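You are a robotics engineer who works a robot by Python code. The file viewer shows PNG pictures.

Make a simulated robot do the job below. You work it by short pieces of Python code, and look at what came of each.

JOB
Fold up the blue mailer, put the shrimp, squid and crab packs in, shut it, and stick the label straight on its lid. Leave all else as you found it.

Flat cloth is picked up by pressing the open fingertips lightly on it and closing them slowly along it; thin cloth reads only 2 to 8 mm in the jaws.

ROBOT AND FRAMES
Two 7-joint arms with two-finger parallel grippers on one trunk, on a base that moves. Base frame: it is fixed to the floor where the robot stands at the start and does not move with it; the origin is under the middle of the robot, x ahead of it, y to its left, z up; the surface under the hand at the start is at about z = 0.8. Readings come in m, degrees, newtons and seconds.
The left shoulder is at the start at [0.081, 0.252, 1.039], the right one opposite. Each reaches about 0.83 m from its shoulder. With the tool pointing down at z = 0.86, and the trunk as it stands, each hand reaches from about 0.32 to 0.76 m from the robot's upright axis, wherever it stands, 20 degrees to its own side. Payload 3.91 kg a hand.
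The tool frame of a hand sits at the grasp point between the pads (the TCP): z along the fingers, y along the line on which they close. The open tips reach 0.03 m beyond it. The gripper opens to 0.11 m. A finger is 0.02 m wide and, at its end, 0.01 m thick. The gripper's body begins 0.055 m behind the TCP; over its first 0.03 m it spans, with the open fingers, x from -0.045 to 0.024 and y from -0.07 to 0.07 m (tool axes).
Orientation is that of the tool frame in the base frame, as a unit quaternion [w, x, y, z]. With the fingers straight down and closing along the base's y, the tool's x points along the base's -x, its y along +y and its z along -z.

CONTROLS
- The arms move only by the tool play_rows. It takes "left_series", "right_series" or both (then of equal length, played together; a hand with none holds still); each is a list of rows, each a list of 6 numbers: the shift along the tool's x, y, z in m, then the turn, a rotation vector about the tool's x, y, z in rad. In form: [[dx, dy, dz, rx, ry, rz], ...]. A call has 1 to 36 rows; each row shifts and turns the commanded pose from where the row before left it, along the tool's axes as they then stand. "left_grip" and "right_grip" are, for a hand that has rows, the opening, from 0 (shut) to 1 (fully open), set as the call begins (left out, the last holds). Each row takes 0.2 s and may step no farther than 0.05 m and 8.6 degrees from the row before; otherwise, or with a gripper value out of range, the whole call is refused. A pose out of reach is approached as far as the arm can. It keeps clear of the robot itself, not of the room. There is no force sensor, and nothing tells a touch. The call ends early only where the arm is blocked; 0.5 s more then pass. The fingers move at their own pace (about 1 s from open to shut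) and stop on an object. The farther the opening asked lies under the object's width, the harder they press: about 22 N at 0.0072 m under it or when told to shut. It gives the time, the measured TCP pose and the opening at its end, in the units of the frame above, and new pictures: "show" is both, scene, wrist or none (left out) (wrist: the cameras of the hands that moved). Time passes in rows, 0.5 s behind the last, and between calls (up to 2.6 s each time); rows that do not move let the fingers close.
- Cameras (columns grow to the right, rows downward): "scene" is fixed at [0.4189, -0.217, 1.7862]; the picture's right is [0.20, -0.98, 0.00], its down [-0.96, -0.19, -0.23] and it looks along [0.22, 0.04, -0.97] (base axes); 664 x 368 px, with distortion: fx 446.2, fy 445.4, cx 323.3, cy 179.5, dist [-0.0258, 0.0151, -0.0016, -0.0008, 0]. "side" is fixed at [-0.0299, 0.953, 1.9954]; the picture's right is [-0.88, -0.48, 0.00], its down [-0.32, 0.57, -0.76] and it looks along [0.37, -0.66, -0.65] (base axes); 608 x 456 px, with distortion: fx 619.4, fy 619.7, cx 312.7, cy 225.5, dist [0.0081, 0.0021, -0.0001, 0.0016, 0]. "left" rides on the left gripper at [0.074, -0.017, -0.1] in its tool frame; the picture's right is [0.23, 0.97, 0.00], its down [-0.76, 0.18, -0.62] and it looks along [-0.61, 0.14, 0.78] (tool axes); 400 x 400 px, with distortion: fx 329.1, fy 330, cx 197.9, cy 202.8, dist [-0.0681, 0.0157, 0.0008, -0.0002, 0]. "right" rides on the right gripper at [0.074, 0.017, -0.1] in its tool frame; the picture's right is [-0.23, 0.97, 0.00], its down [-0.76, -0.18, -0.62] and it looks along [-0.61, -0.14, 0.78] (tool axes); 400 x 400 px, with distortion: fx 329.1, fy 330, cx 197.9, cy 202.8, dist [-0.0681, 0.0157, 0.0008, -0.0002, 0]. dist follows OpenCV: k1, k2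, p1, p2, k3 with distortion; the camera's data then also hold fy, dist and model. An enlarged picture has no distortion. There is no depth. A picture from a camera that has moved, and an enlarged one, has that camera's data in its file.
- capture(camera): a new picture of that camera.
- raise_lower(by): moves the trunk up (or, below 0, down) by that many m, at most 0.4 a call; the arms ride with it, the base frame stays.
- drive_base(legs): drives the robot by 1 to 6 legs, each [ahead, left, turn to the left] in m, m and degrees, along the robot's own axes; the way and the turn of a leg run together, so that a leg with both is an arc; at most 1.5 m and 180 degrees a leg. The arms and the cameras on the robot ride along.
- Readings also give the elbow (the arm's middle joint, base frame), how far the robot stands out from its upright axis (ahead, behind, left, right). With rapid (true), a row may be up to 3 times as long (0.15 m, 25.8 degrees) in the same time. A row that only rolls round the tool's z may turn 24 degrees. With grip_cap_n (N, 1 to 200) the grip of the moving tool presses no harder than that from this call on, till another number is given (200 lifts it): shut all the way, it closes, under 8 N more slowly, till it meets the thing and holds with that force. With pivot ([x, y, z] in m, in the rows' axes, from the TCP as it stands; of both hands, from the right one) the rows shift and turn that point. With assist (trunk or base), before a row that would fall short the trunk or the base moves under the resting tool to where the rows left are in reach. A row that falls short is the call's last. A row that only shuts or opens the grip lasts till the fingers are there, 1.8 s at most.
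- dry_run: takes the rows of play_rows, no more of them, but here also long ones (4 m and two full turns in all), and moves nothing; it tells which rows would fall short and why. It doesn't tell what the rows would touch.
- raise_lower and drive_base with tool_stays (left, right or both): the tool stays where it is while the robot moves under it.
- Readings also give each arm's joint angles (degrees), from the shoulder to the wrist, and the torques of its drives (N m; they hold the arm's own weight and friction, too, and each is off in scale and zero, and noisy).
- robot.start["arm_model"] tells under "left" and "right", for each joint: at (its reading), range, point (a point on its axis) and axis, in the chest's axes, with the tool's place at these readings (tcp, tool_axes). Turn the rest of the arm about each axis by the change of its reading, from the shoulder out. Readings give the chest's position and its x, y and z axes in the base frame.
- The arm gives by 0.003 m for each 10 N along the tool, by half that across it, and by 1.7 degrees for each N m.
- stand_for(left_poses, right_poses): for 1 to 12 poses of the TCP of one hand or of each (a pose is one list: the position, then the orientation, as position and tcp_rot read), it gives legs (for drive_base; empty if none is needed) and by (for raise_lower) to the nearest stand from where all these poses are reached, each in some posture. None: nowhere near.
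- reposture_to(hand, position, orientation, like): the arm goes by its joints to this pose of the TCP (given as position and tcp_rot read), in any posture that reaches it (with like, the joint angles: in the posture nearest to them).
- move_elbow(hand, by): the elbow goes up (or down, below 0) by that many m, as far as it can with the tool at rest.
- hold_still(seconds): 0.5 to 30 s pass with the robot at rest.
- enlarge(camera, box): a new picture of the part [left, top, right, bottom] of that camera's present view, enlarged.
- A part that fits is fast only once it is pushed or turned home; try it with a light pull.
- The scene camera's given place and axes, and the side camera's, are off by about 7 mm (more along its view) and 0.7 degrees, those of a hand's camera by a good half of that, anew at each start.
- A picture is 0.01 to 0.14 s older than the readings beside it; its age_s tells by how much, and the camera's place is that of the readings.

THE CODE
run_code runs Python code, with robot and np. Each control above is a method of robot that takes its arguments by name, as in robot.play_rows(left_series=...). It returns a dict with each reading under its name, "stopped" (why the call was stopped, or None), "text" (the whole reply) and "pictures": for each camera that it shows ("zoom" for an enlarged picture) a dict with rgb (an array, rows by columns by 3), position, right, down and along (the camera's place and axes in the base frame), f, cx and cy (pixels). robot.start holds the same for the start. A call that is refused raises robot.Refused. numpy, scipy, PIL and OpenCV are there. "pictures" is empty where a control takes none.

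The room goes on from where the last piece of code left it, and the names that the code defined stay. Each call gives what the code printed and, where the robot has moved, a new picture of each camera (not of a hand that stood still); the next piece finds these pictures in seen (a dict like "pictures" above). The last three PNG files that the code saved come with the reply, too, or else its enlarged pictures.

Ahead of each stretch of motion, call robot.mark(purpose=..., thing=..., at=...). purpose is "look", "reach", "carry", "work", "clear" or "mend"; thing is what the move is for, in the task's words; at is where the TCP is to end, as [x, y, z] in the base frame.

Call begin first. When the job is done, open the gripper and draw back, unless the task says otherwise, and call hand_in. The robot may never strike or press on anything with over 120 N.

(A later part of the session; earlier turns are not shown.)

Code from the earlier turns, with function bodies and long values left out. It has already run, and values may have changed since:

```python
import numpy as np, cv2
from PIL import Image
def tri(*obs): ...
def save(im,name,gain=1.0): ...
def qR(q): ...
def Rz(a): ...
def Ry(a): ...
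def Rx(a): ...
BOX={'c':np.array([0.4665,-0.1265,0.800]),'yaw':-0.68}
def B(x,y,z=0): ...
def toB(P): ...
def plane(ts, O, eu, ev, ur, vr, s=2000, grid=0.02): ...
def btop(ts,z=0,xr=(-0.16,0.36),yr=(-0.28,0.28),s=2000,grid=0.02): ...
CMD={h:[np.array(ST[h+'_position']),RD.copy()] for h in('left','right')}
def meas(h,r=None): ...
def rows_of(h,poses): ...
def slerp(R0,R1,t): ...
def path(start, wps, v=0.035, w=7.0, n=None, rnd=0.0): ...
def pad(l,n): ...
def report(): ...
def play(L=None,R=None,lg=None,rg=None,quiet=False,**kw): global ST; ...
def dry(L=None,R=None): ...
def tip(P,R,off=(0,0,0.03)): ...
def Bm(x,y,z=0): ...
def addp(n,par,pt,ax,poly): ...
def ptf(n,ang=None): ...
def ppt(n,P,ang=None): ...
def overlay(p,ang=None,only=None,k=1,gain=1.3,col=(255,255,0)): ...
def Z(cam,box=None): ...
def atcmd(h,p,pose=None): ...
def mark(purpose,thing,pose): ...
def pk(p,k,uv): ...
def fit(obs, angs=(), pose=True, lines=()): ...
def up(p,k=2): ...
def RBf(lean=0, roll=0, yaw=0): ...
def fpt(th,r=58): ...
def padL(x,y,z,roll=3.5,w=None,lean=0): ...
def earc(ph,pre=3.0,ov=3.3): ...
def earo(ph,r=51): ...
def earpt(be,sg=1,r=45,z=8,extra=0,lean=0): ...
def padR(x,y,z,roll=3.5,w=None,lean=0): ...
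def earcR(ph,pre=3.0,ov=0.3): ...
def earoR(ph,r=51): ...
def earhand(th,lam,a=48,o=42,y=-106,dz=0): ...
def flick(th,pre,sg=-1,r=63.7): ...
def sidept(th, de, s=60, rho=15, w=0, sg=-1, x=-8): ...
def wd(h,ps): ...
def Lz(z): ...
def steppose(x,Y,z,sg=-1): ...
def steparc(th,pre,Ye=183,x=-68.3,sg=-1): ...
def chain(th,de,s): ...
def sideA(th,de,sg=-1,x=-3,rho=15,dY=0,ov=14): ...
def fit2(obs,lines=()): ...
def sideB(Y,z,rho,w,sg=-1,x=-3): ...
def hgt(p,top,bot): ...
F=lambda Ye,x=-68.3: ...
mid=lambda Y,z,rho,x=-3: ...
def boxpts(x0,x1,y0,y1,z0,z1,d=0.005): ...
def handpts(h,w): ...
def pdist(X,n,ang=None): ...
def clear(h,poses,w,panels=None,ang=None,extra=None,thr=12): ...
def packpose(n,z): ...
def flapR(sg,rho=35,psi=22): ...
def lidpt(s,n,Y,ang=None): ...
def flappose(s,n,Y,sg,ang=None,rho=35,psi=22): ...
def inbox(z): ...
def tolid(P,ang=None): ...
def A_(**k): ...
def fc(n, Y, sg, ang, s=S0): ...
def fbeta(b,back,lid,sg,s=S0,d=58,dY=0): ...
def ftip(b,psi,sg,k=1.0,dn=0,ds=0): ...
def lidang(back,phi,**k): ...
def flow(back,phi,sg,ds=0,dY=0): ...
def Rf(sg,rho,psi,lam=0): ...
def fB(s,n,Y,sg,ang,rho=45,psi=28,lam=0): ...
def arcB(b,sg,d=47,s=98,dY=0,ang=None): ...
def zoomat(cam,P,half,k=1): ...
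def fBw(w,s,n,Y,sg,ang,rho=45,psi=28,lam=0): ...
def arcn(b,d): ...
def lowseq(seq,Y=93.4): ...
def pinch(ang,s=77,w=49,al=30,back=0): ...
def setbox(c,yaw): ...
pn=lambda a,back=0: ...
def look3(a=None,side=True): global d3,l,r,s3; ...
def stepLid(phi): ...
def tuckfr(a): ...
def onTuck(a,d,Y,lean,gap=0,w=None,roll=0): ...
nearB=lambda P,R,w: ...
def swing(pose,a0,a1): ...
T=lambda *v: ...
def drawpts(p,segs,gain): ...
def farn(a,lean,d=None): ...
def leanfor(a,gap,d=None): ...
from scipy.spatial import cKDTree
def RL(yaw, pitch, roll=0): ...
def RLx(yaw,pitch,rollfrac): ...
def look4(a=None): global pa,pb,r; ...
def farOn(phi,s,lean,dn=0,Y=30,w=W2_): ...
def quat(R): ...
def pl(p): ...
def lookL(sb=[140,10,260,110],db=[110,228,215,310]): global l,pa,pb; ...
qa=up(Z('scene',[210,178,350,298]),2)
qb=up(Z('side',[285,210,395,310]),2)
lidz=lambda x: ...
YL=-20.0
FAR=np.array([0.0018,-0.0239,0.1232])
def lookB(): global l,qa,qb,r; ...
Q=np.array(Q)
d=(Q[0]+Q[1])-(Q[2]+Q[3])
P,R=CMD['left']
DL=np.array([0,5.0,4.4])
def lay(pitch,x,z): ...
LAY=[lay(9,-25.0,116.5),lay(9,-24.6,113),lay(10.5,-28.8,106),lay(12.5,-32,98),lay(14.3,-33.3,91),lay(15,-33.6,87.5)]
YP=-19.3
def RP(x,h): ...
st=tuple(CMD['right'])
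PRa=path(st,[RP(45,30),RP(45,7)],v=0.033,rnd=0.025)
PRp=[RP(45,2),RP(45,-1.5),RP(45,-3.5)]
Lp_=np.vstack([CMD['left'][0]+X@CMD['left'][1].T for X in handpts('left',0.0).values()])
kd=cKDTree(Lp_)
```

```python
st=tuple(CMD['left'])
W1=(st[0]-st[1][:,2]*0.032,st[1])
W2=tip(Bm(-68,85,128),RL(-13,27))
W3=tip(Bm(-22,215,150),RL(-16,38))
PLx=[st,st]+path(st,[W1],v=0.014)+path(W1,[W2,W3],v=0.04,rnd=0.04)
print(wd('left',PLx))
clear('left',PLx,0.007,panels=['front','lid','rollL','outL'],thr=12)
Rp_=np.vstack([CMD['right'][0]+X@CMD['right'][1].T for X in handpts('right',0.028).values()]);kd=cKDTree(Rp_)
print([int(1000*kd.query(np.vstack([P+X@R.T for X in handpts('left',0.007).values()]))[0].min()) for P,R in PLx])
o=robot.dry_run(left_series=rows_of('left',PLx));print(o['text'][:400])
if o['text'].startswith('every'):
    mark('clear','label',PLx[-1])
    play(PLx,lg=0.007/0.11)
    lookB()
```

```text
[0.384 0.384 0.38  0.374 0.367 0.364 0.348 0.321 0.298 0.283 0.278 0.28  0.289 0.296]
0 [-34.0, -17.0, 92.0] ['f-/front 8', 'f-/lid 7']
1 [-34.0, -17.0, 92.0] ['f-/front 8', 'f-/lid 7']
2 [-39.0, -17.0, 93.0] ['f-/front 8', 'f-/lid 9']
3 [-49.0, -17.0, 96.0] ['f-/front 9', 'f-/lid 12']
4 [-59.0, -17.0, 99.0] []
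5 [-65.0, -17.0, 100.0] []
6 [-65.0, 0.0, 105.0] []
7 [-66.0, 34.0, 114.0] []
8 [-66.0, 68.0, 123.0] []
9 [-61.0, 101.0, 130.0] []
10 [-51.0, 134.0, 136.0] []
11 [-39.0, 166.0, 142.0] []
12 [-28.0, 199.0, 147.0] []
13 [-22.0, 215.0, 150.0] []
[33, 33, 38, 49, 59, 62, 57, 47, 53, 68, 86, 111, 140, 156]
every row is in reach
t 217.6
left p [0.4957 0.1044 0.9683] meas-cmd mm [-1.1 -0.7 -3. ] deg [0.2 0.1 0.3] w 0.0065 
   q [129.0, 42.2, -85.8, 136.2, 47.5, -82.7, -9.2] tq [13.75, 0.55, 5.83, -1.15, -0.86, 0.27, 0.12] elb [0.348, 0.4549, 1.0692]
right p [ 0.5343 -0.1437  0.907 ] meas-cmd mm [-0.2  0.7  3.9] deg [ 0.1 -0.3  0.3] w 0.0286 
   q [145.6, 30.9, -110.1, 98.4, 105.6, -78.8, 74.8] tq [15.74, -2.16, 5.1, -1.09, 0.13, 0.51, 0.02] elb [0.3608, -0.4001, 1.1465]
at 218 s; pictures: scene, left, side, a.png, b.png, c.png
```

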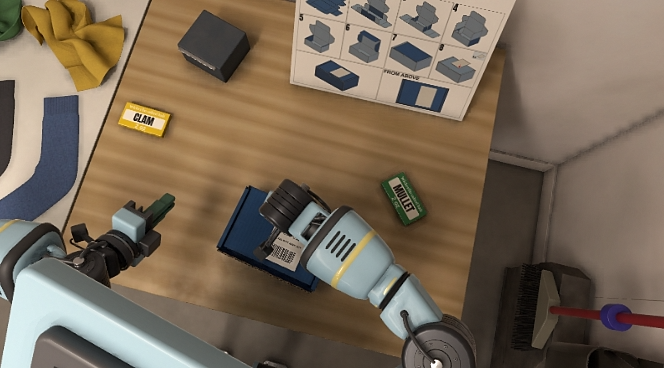

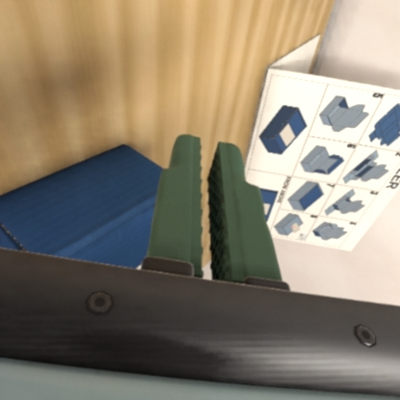

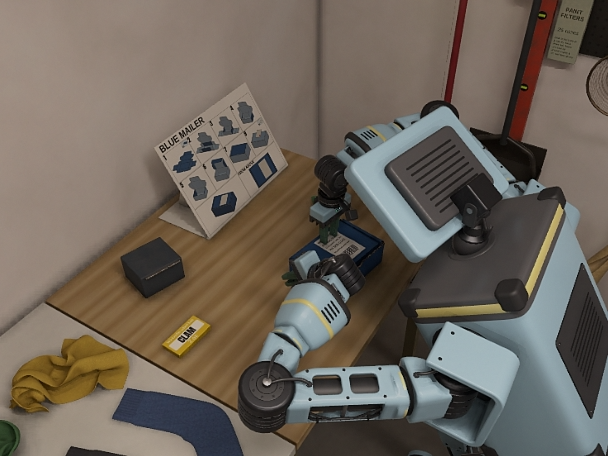

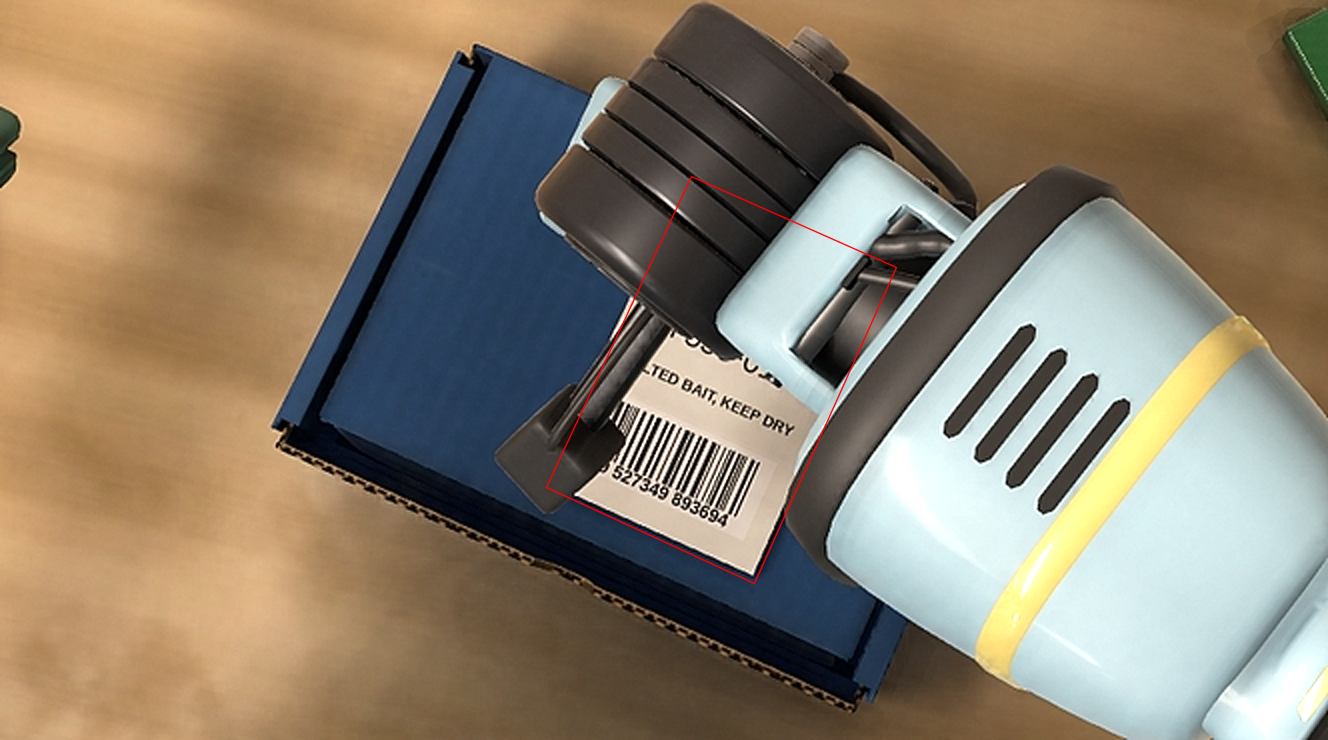

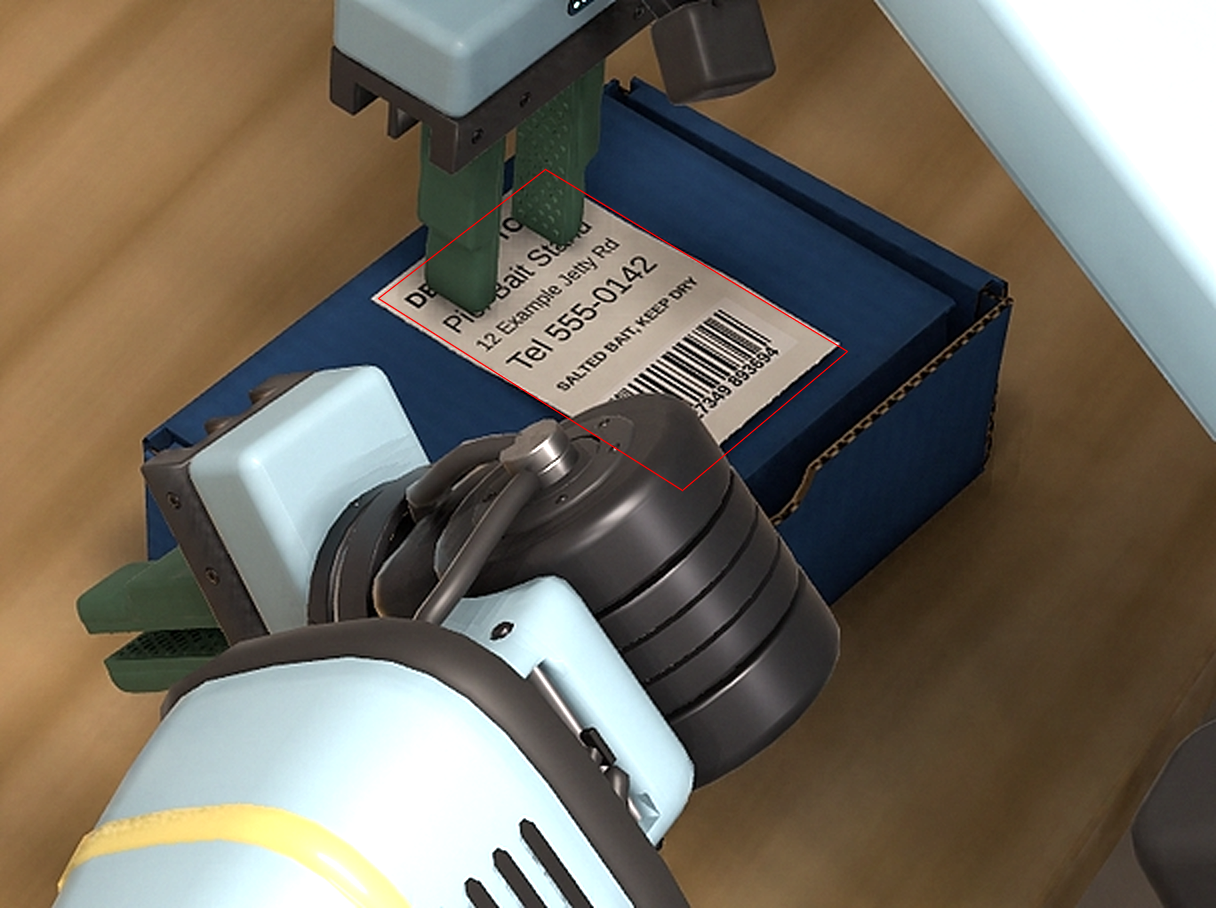

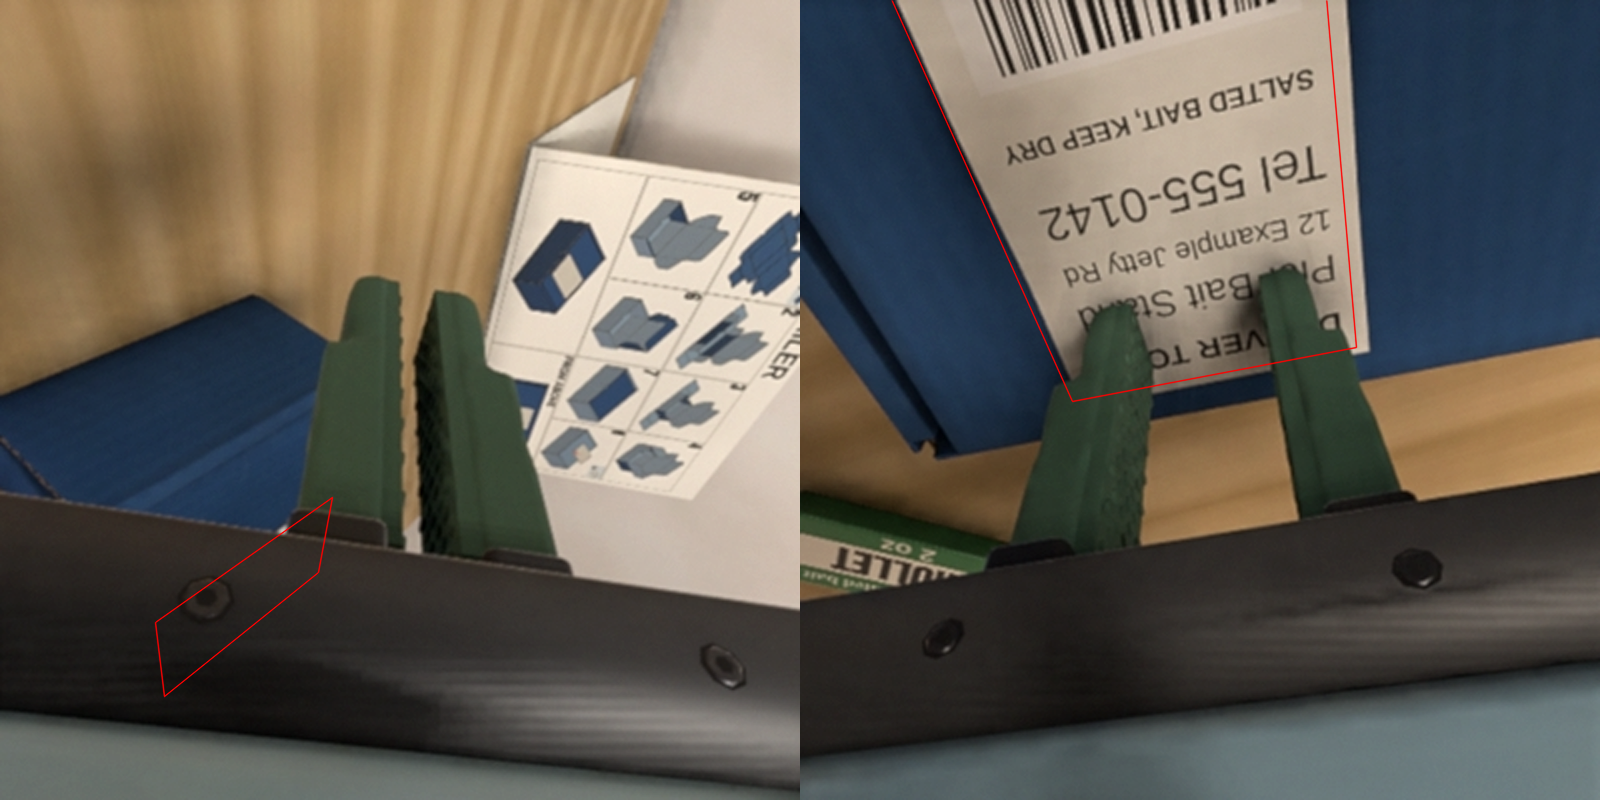

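```python
d1=[RP(45,3),RP(37,9),RP(16,9),RP(7,4),RP(7,-1),RP(7,-4)]
mark('work','label',d1[-1]);play(R=d1)
d2=[RP(7,3),RP(-1,9),RP(-23,9),RP(-32,4),RP(-32,-1),RP(-32,-4)]
mark('work','label',d2[-1]);play(R=d2)
lookB()
```

```text
t 219.1
left p [0.4957 0.1059 0.9695] meas-cmd mm [-1.1  0.8 -1.8] deg [0.2 0.1 0.3] w 0.0065 
   q [129.6, 42.3, -86.2, 136.2, 47.7, -82.4, -9.0] tq [13.31, 0.47, 5.07, -0.97, -0.96, 0.33, -0.07] elb [0.3457, 0.4539, 1.0692]
right p [ 0.4972 -0.1374  0.9057] meas-cmd mm [-0.1 -1.1  4.5] deg [ 0.  -0.4  0.3] w 0.0286 
   q [147.8, 32.4, -110.7, 107.0, 105.5, -77.3, 81.4] tq [14.19, -2.53, 4.96, -1.09, 0.17, 0.24, -0.1] elb [0.3526, -0.4063, 1.1527]
t 220.7
left p [0.4956 0.1058 0.9693] meas-cmd mm [-1.2  0.7 -2. ] deg [0.2 0.1 0.3] w 0.0065 
   q [129.5, 42.3, -86.3, 136.2, 47.5, -82.4, -8.9] tq [13.79, 0.76, 5.62, -1.05, -0.82, 0.37, 0.1] elb [0.3457, 0.4539, 1.0692]
right p [ 0.4591 -0.1294  0.9059] meas-cmd mm [-0.1 -1.3  6.1] deg [ 0.2 -0.2  0.1] w 0.0288 
   q [149.3, 33.3, -110.7, 114.7, 105.3, -76.0, 87.9] tq [14.59, -2.3, 4.85, -1.43, -0.18, 0.59, -0.17] elb [0.35, -0.41, 1.161]
at 221 s; pictures: scene, right, side, a.png, b.png, c.png
```

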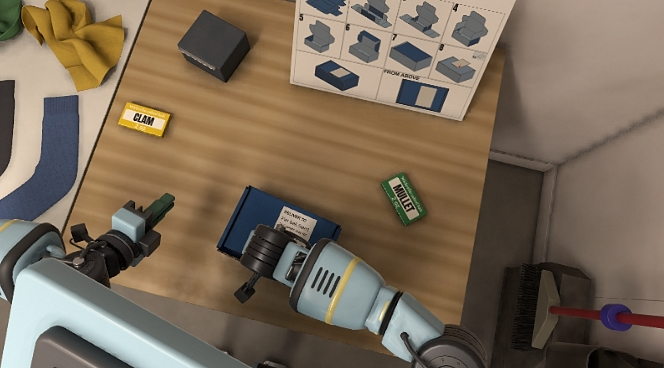

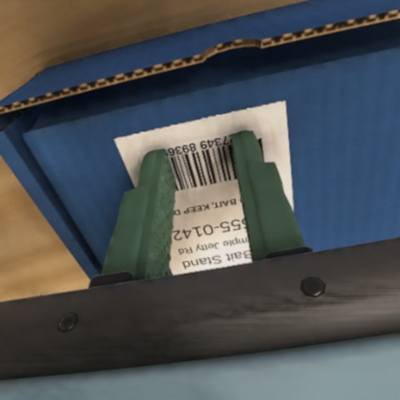

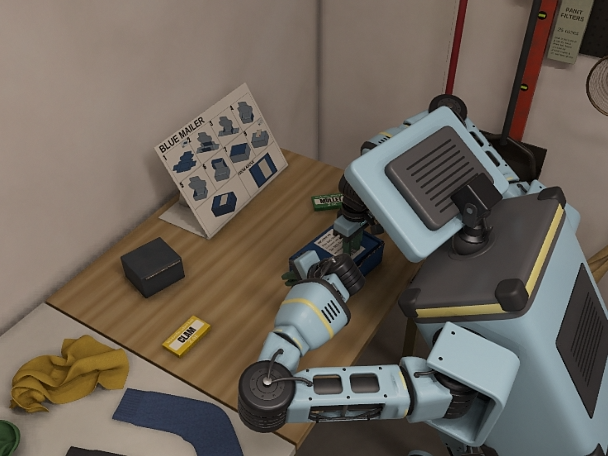

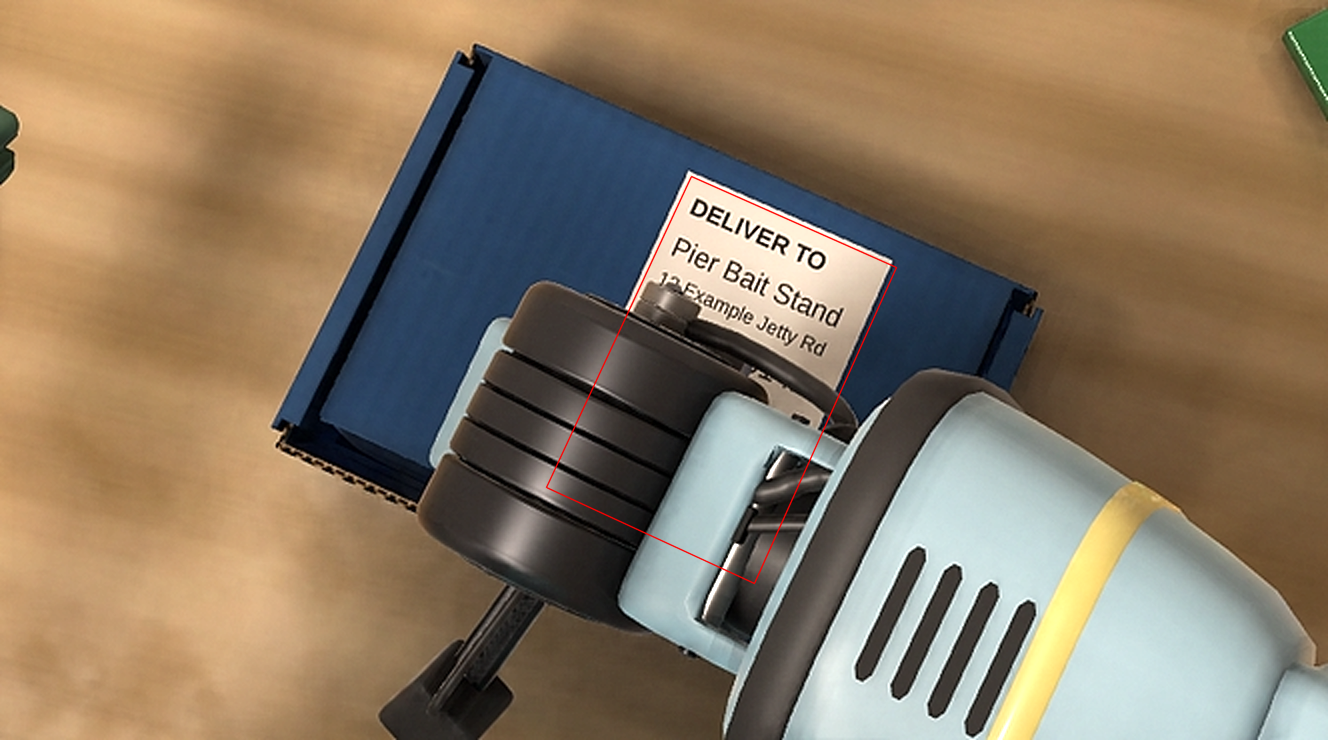

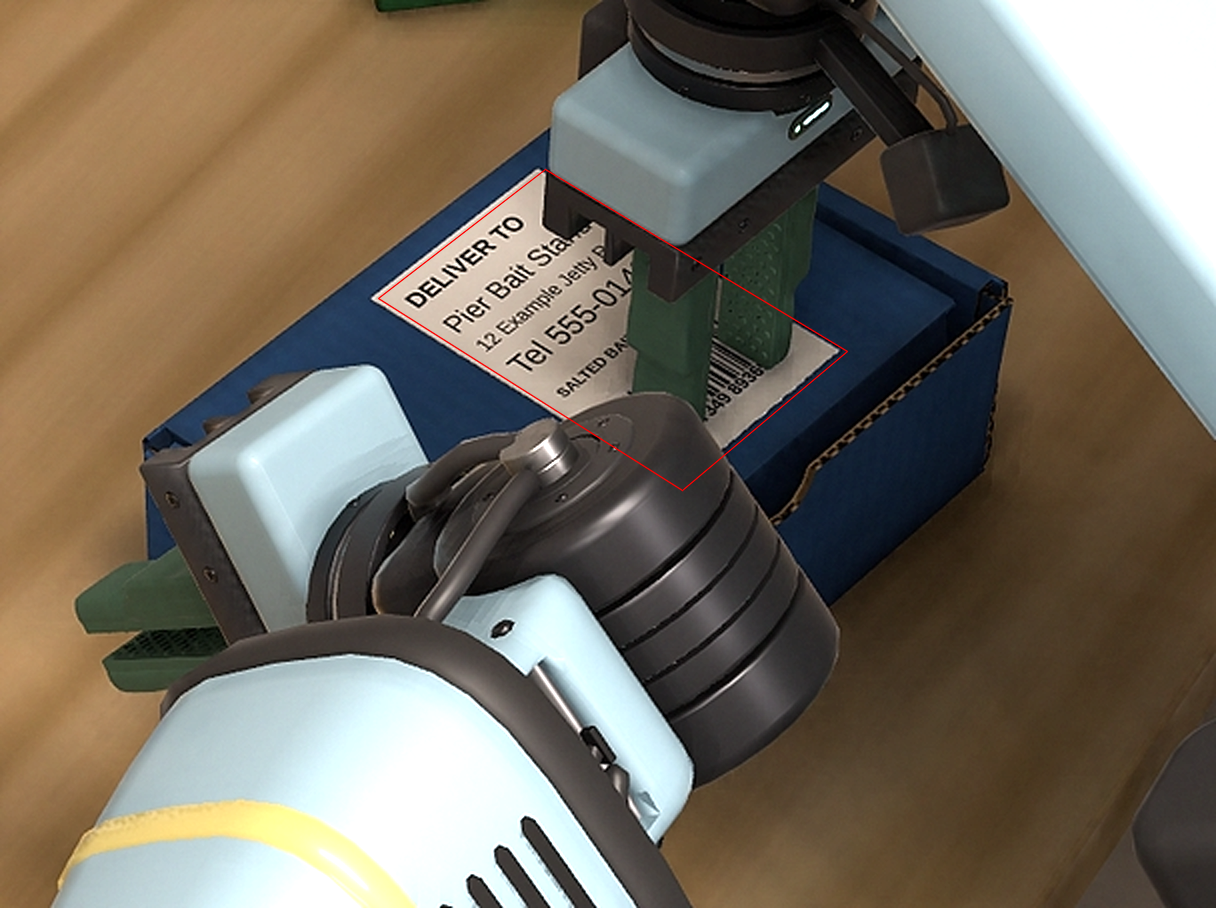

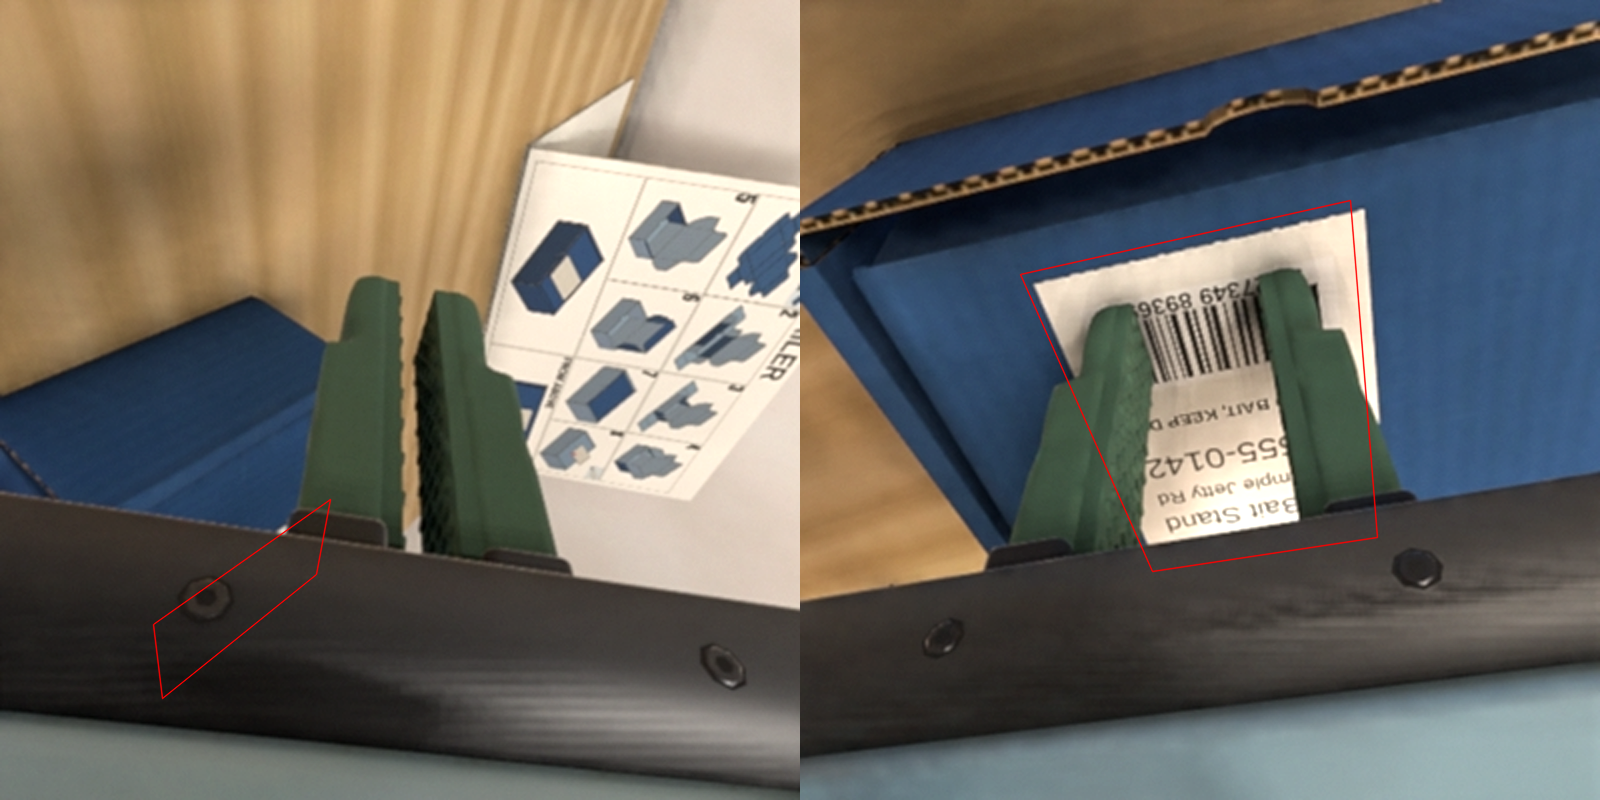

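```python
st=tuple(CMD['right'])
Rend=tip(Bm(-5,-200,175),RBf(0,-12,0))
PRz=path(st,[RP(-32,45),Rend],v=0.035,rnd=0.03)
stl=tuple(CMD['left'])
Lend=(stl[0]+np.array([0.02,0.06,0.04]),stl[1])
PLz=path(stl,[Lend],n=len(PRz))
print(wd('left',PLz))
o=robot.dry_run(left_series=rows_of('left',PLz),right_series=rows_of('right',PRz));print(o['text'][:300])
if o['text'].startswith('every'):
    mark('clear','label',Rend)
    play(R=PRz[:2],quiet=True) if False else None
    play(PLz,PRz,lg=0.7,rg=0.5)
    qa=up(Z('scene',[210,178,350,298]),2);qb=up(Z('side',[285,210,395,310]),2)
    save(qa['rgb'],'a.png',1.6);save(qb['rgb'],'b.png',1.9)
```

```text
[0.296 0.297 0.298 0.299 0.301 0.303 0.305 0.307 0.309]
every row is in reach
t 223.0
left p [0.517  0.1646 1.0095] meas-cmd mm [ 0.2 -0.5 -1.8] deg [0.2 0.1 0.3] w 0.077 
   q [132.5, 53.2, -81.7, 133.5, 57.0, -76.3, -21.2] tq [13.17, 0.24, 5.67, -1.54, -0.9, 0.42, 0.09] elb [0.2987, 0.5013, 1.0813]
right p [ 0.4474 -0.3178  1.0077] meas-cmd mm [ 0.3 -1.1  0.6] deg [ 0.1 -0.2  0.1] w 0.0547 
   q [151.6, 68.4, -96.1, 113.2, 113.8, -93.8, 59.6] tq [13.39, -6.22, 7.59, -1.49, 0.09, 0.15, -0.1] elb [0.2113, -0.5518, 1.1063]
at 223 s; pictures: scene, right, left, side, a.png, b.png
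```

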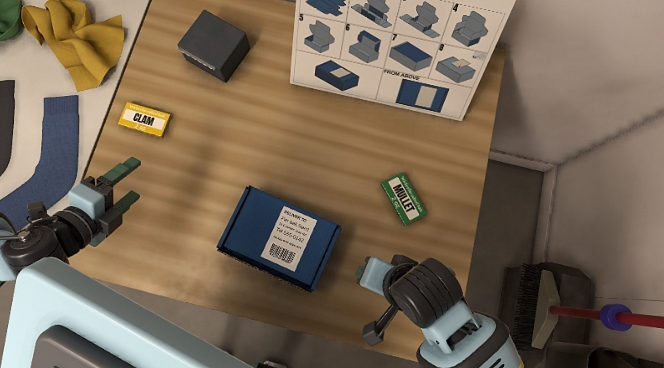

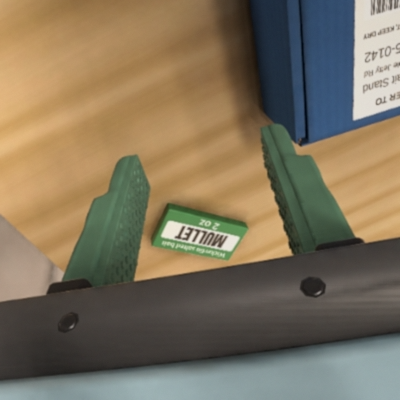

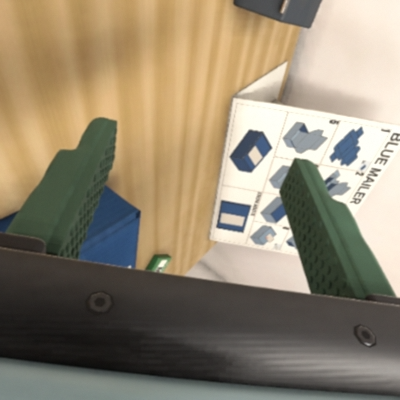

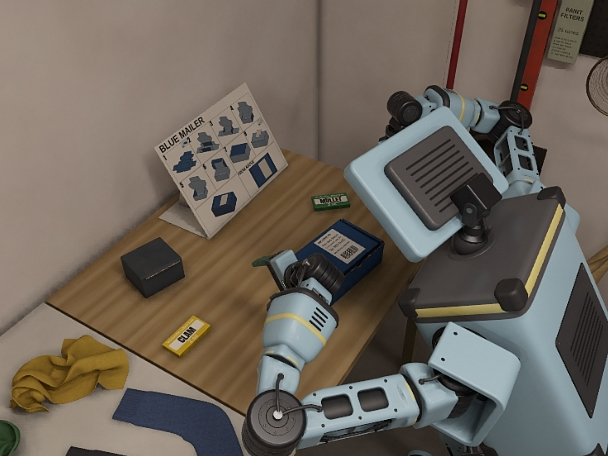

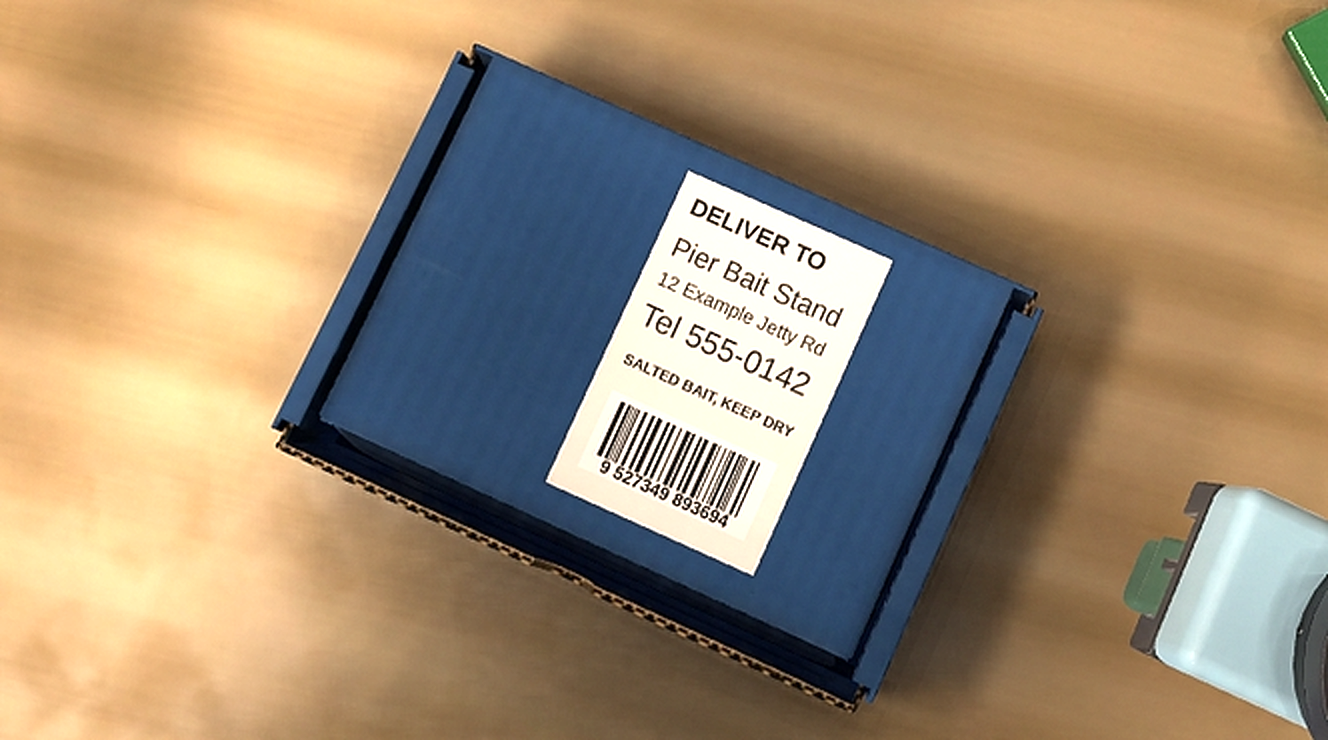

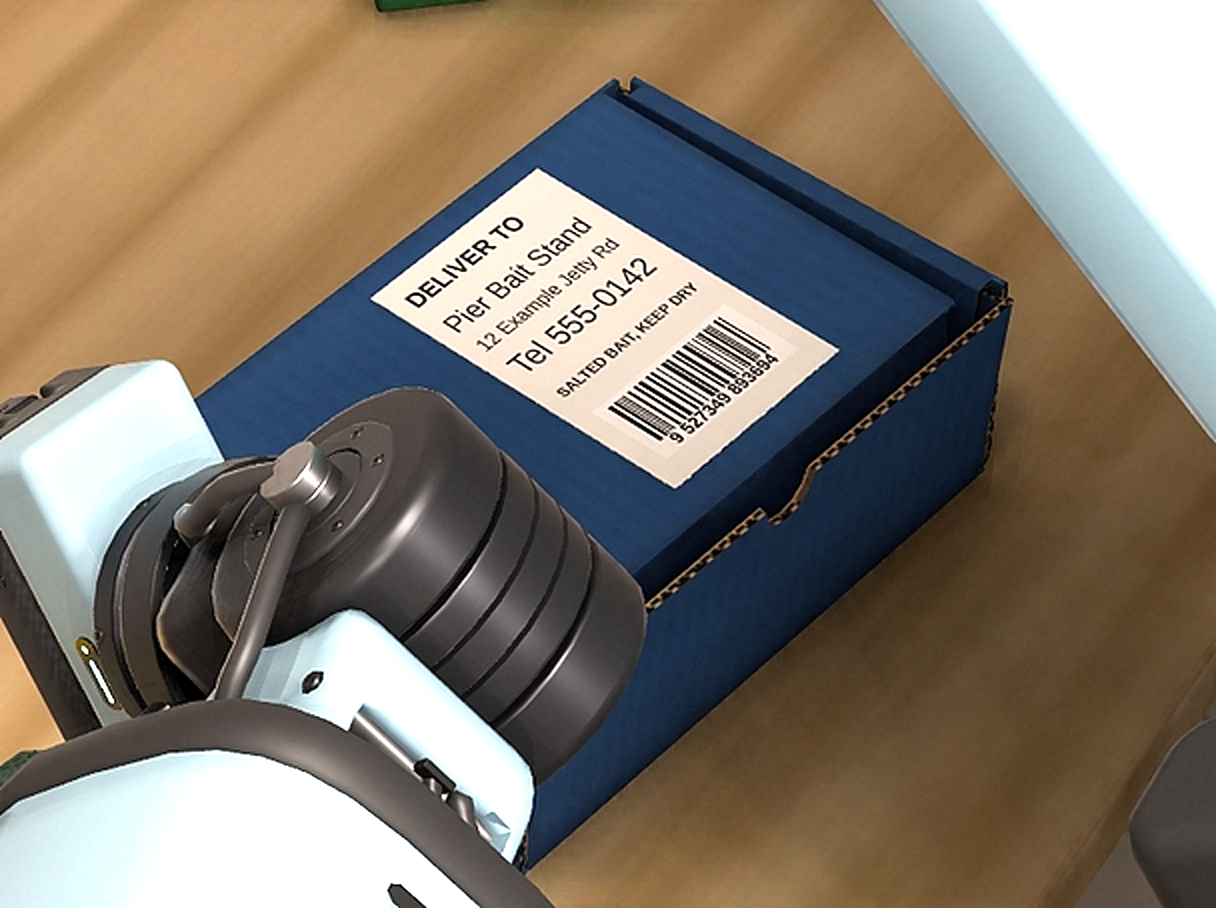

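```python
Q=[]
for a_,b_ in [((688,171),(371,298)),((893,260),(538,168)),((754,576),(839,350)),((547,482),(675,488))]:
    X,e=tri((qa,*a_),(qb,*b_));Q.append(toB(X)*1000);print(np.round(Q[-1],1),'lid z',round(lidz(Q[-1][0]),1),e)
Q=np.array(Q);d=(Q[0]+Q[1])-(Q[2]+Q[3]);print('skew deg',round(np.degrees(np.arctan2(d[1],d[0])),2),'centre',np.round(Q.mean(0),1))
s0=robot.start['pictures']['scene']['rgb'];s1=seen['scene']['rgb']
Image.fromarray(np.vstack([s0,s1,((s0.astype(int)+s1)//2).astype(np.uint8)])).resize((996,1656)).save('a.png')
```

```text
[62.6 19.9 75. ] lid z 74.5 [0.0001, 0.0001]
[ 63.1 -56.4  74.9] lid z 74.5 [0.0001, 0.0001]
[-50.8 -57.1  70.1] lid z 70.4 [0.0002, 0.0002]
[-50.9  18.8  70.3] lid z 70.4 [0.0002, 0.0002]
skew deg 0.43 centre [  6.  -18.7  72.6]
at 223 s; pictures: a.png
```

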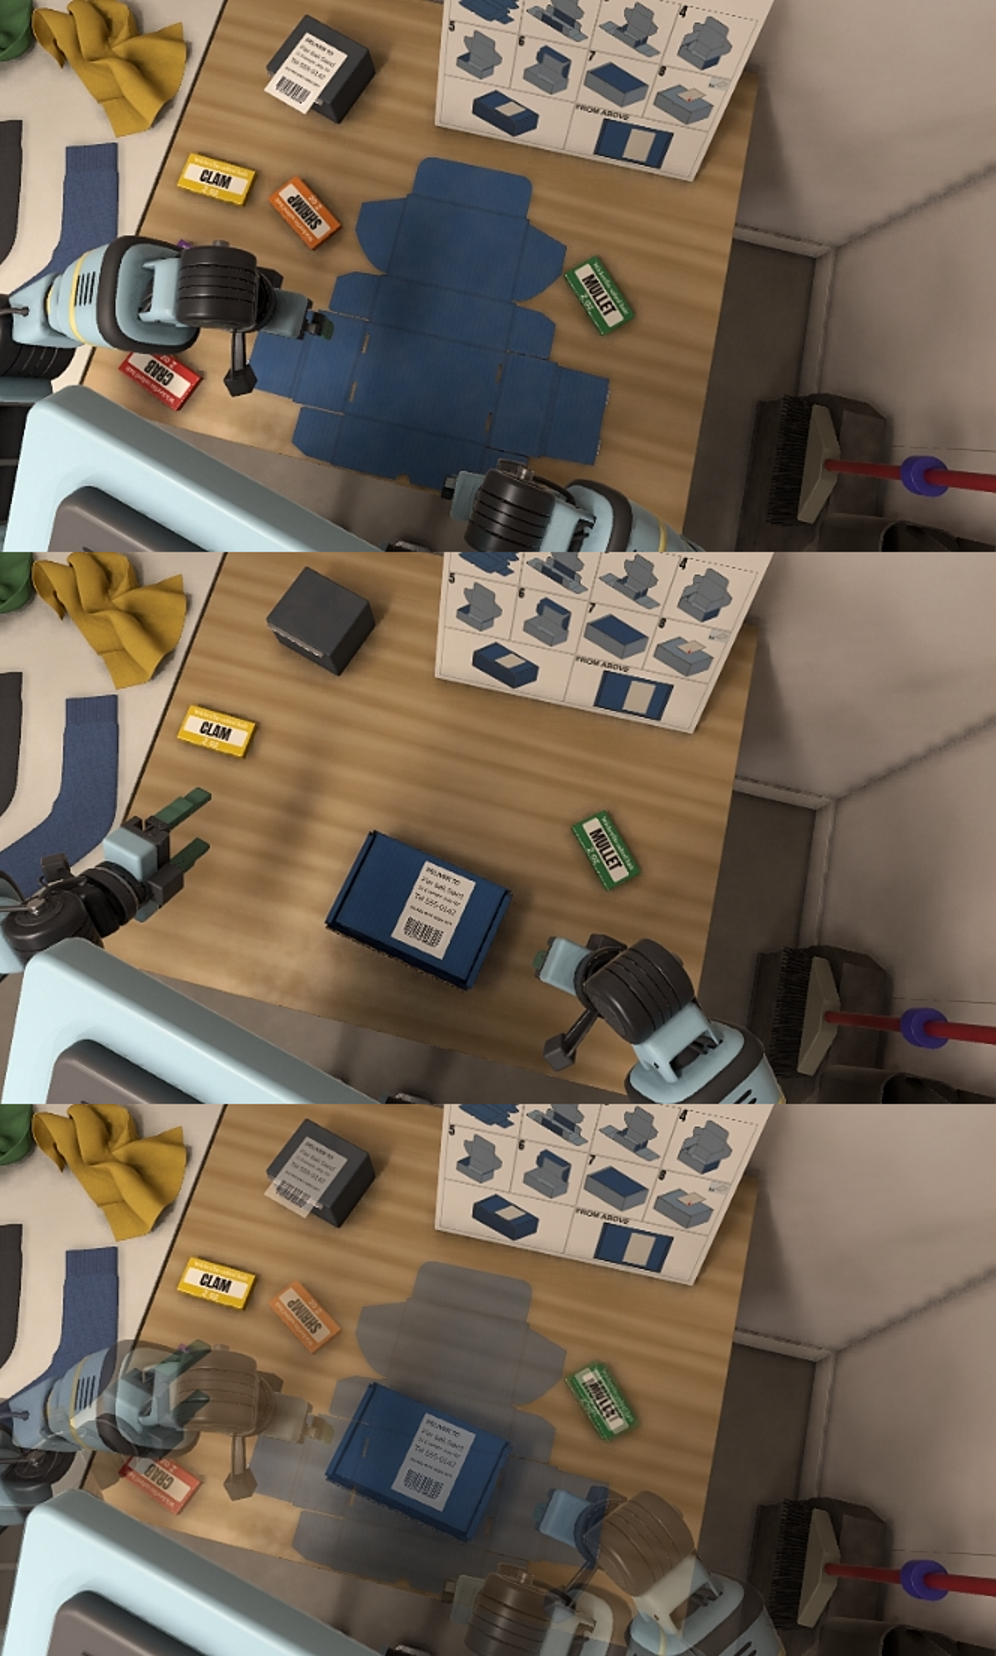

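Request:
hand_in()

```text
Handed in.
```

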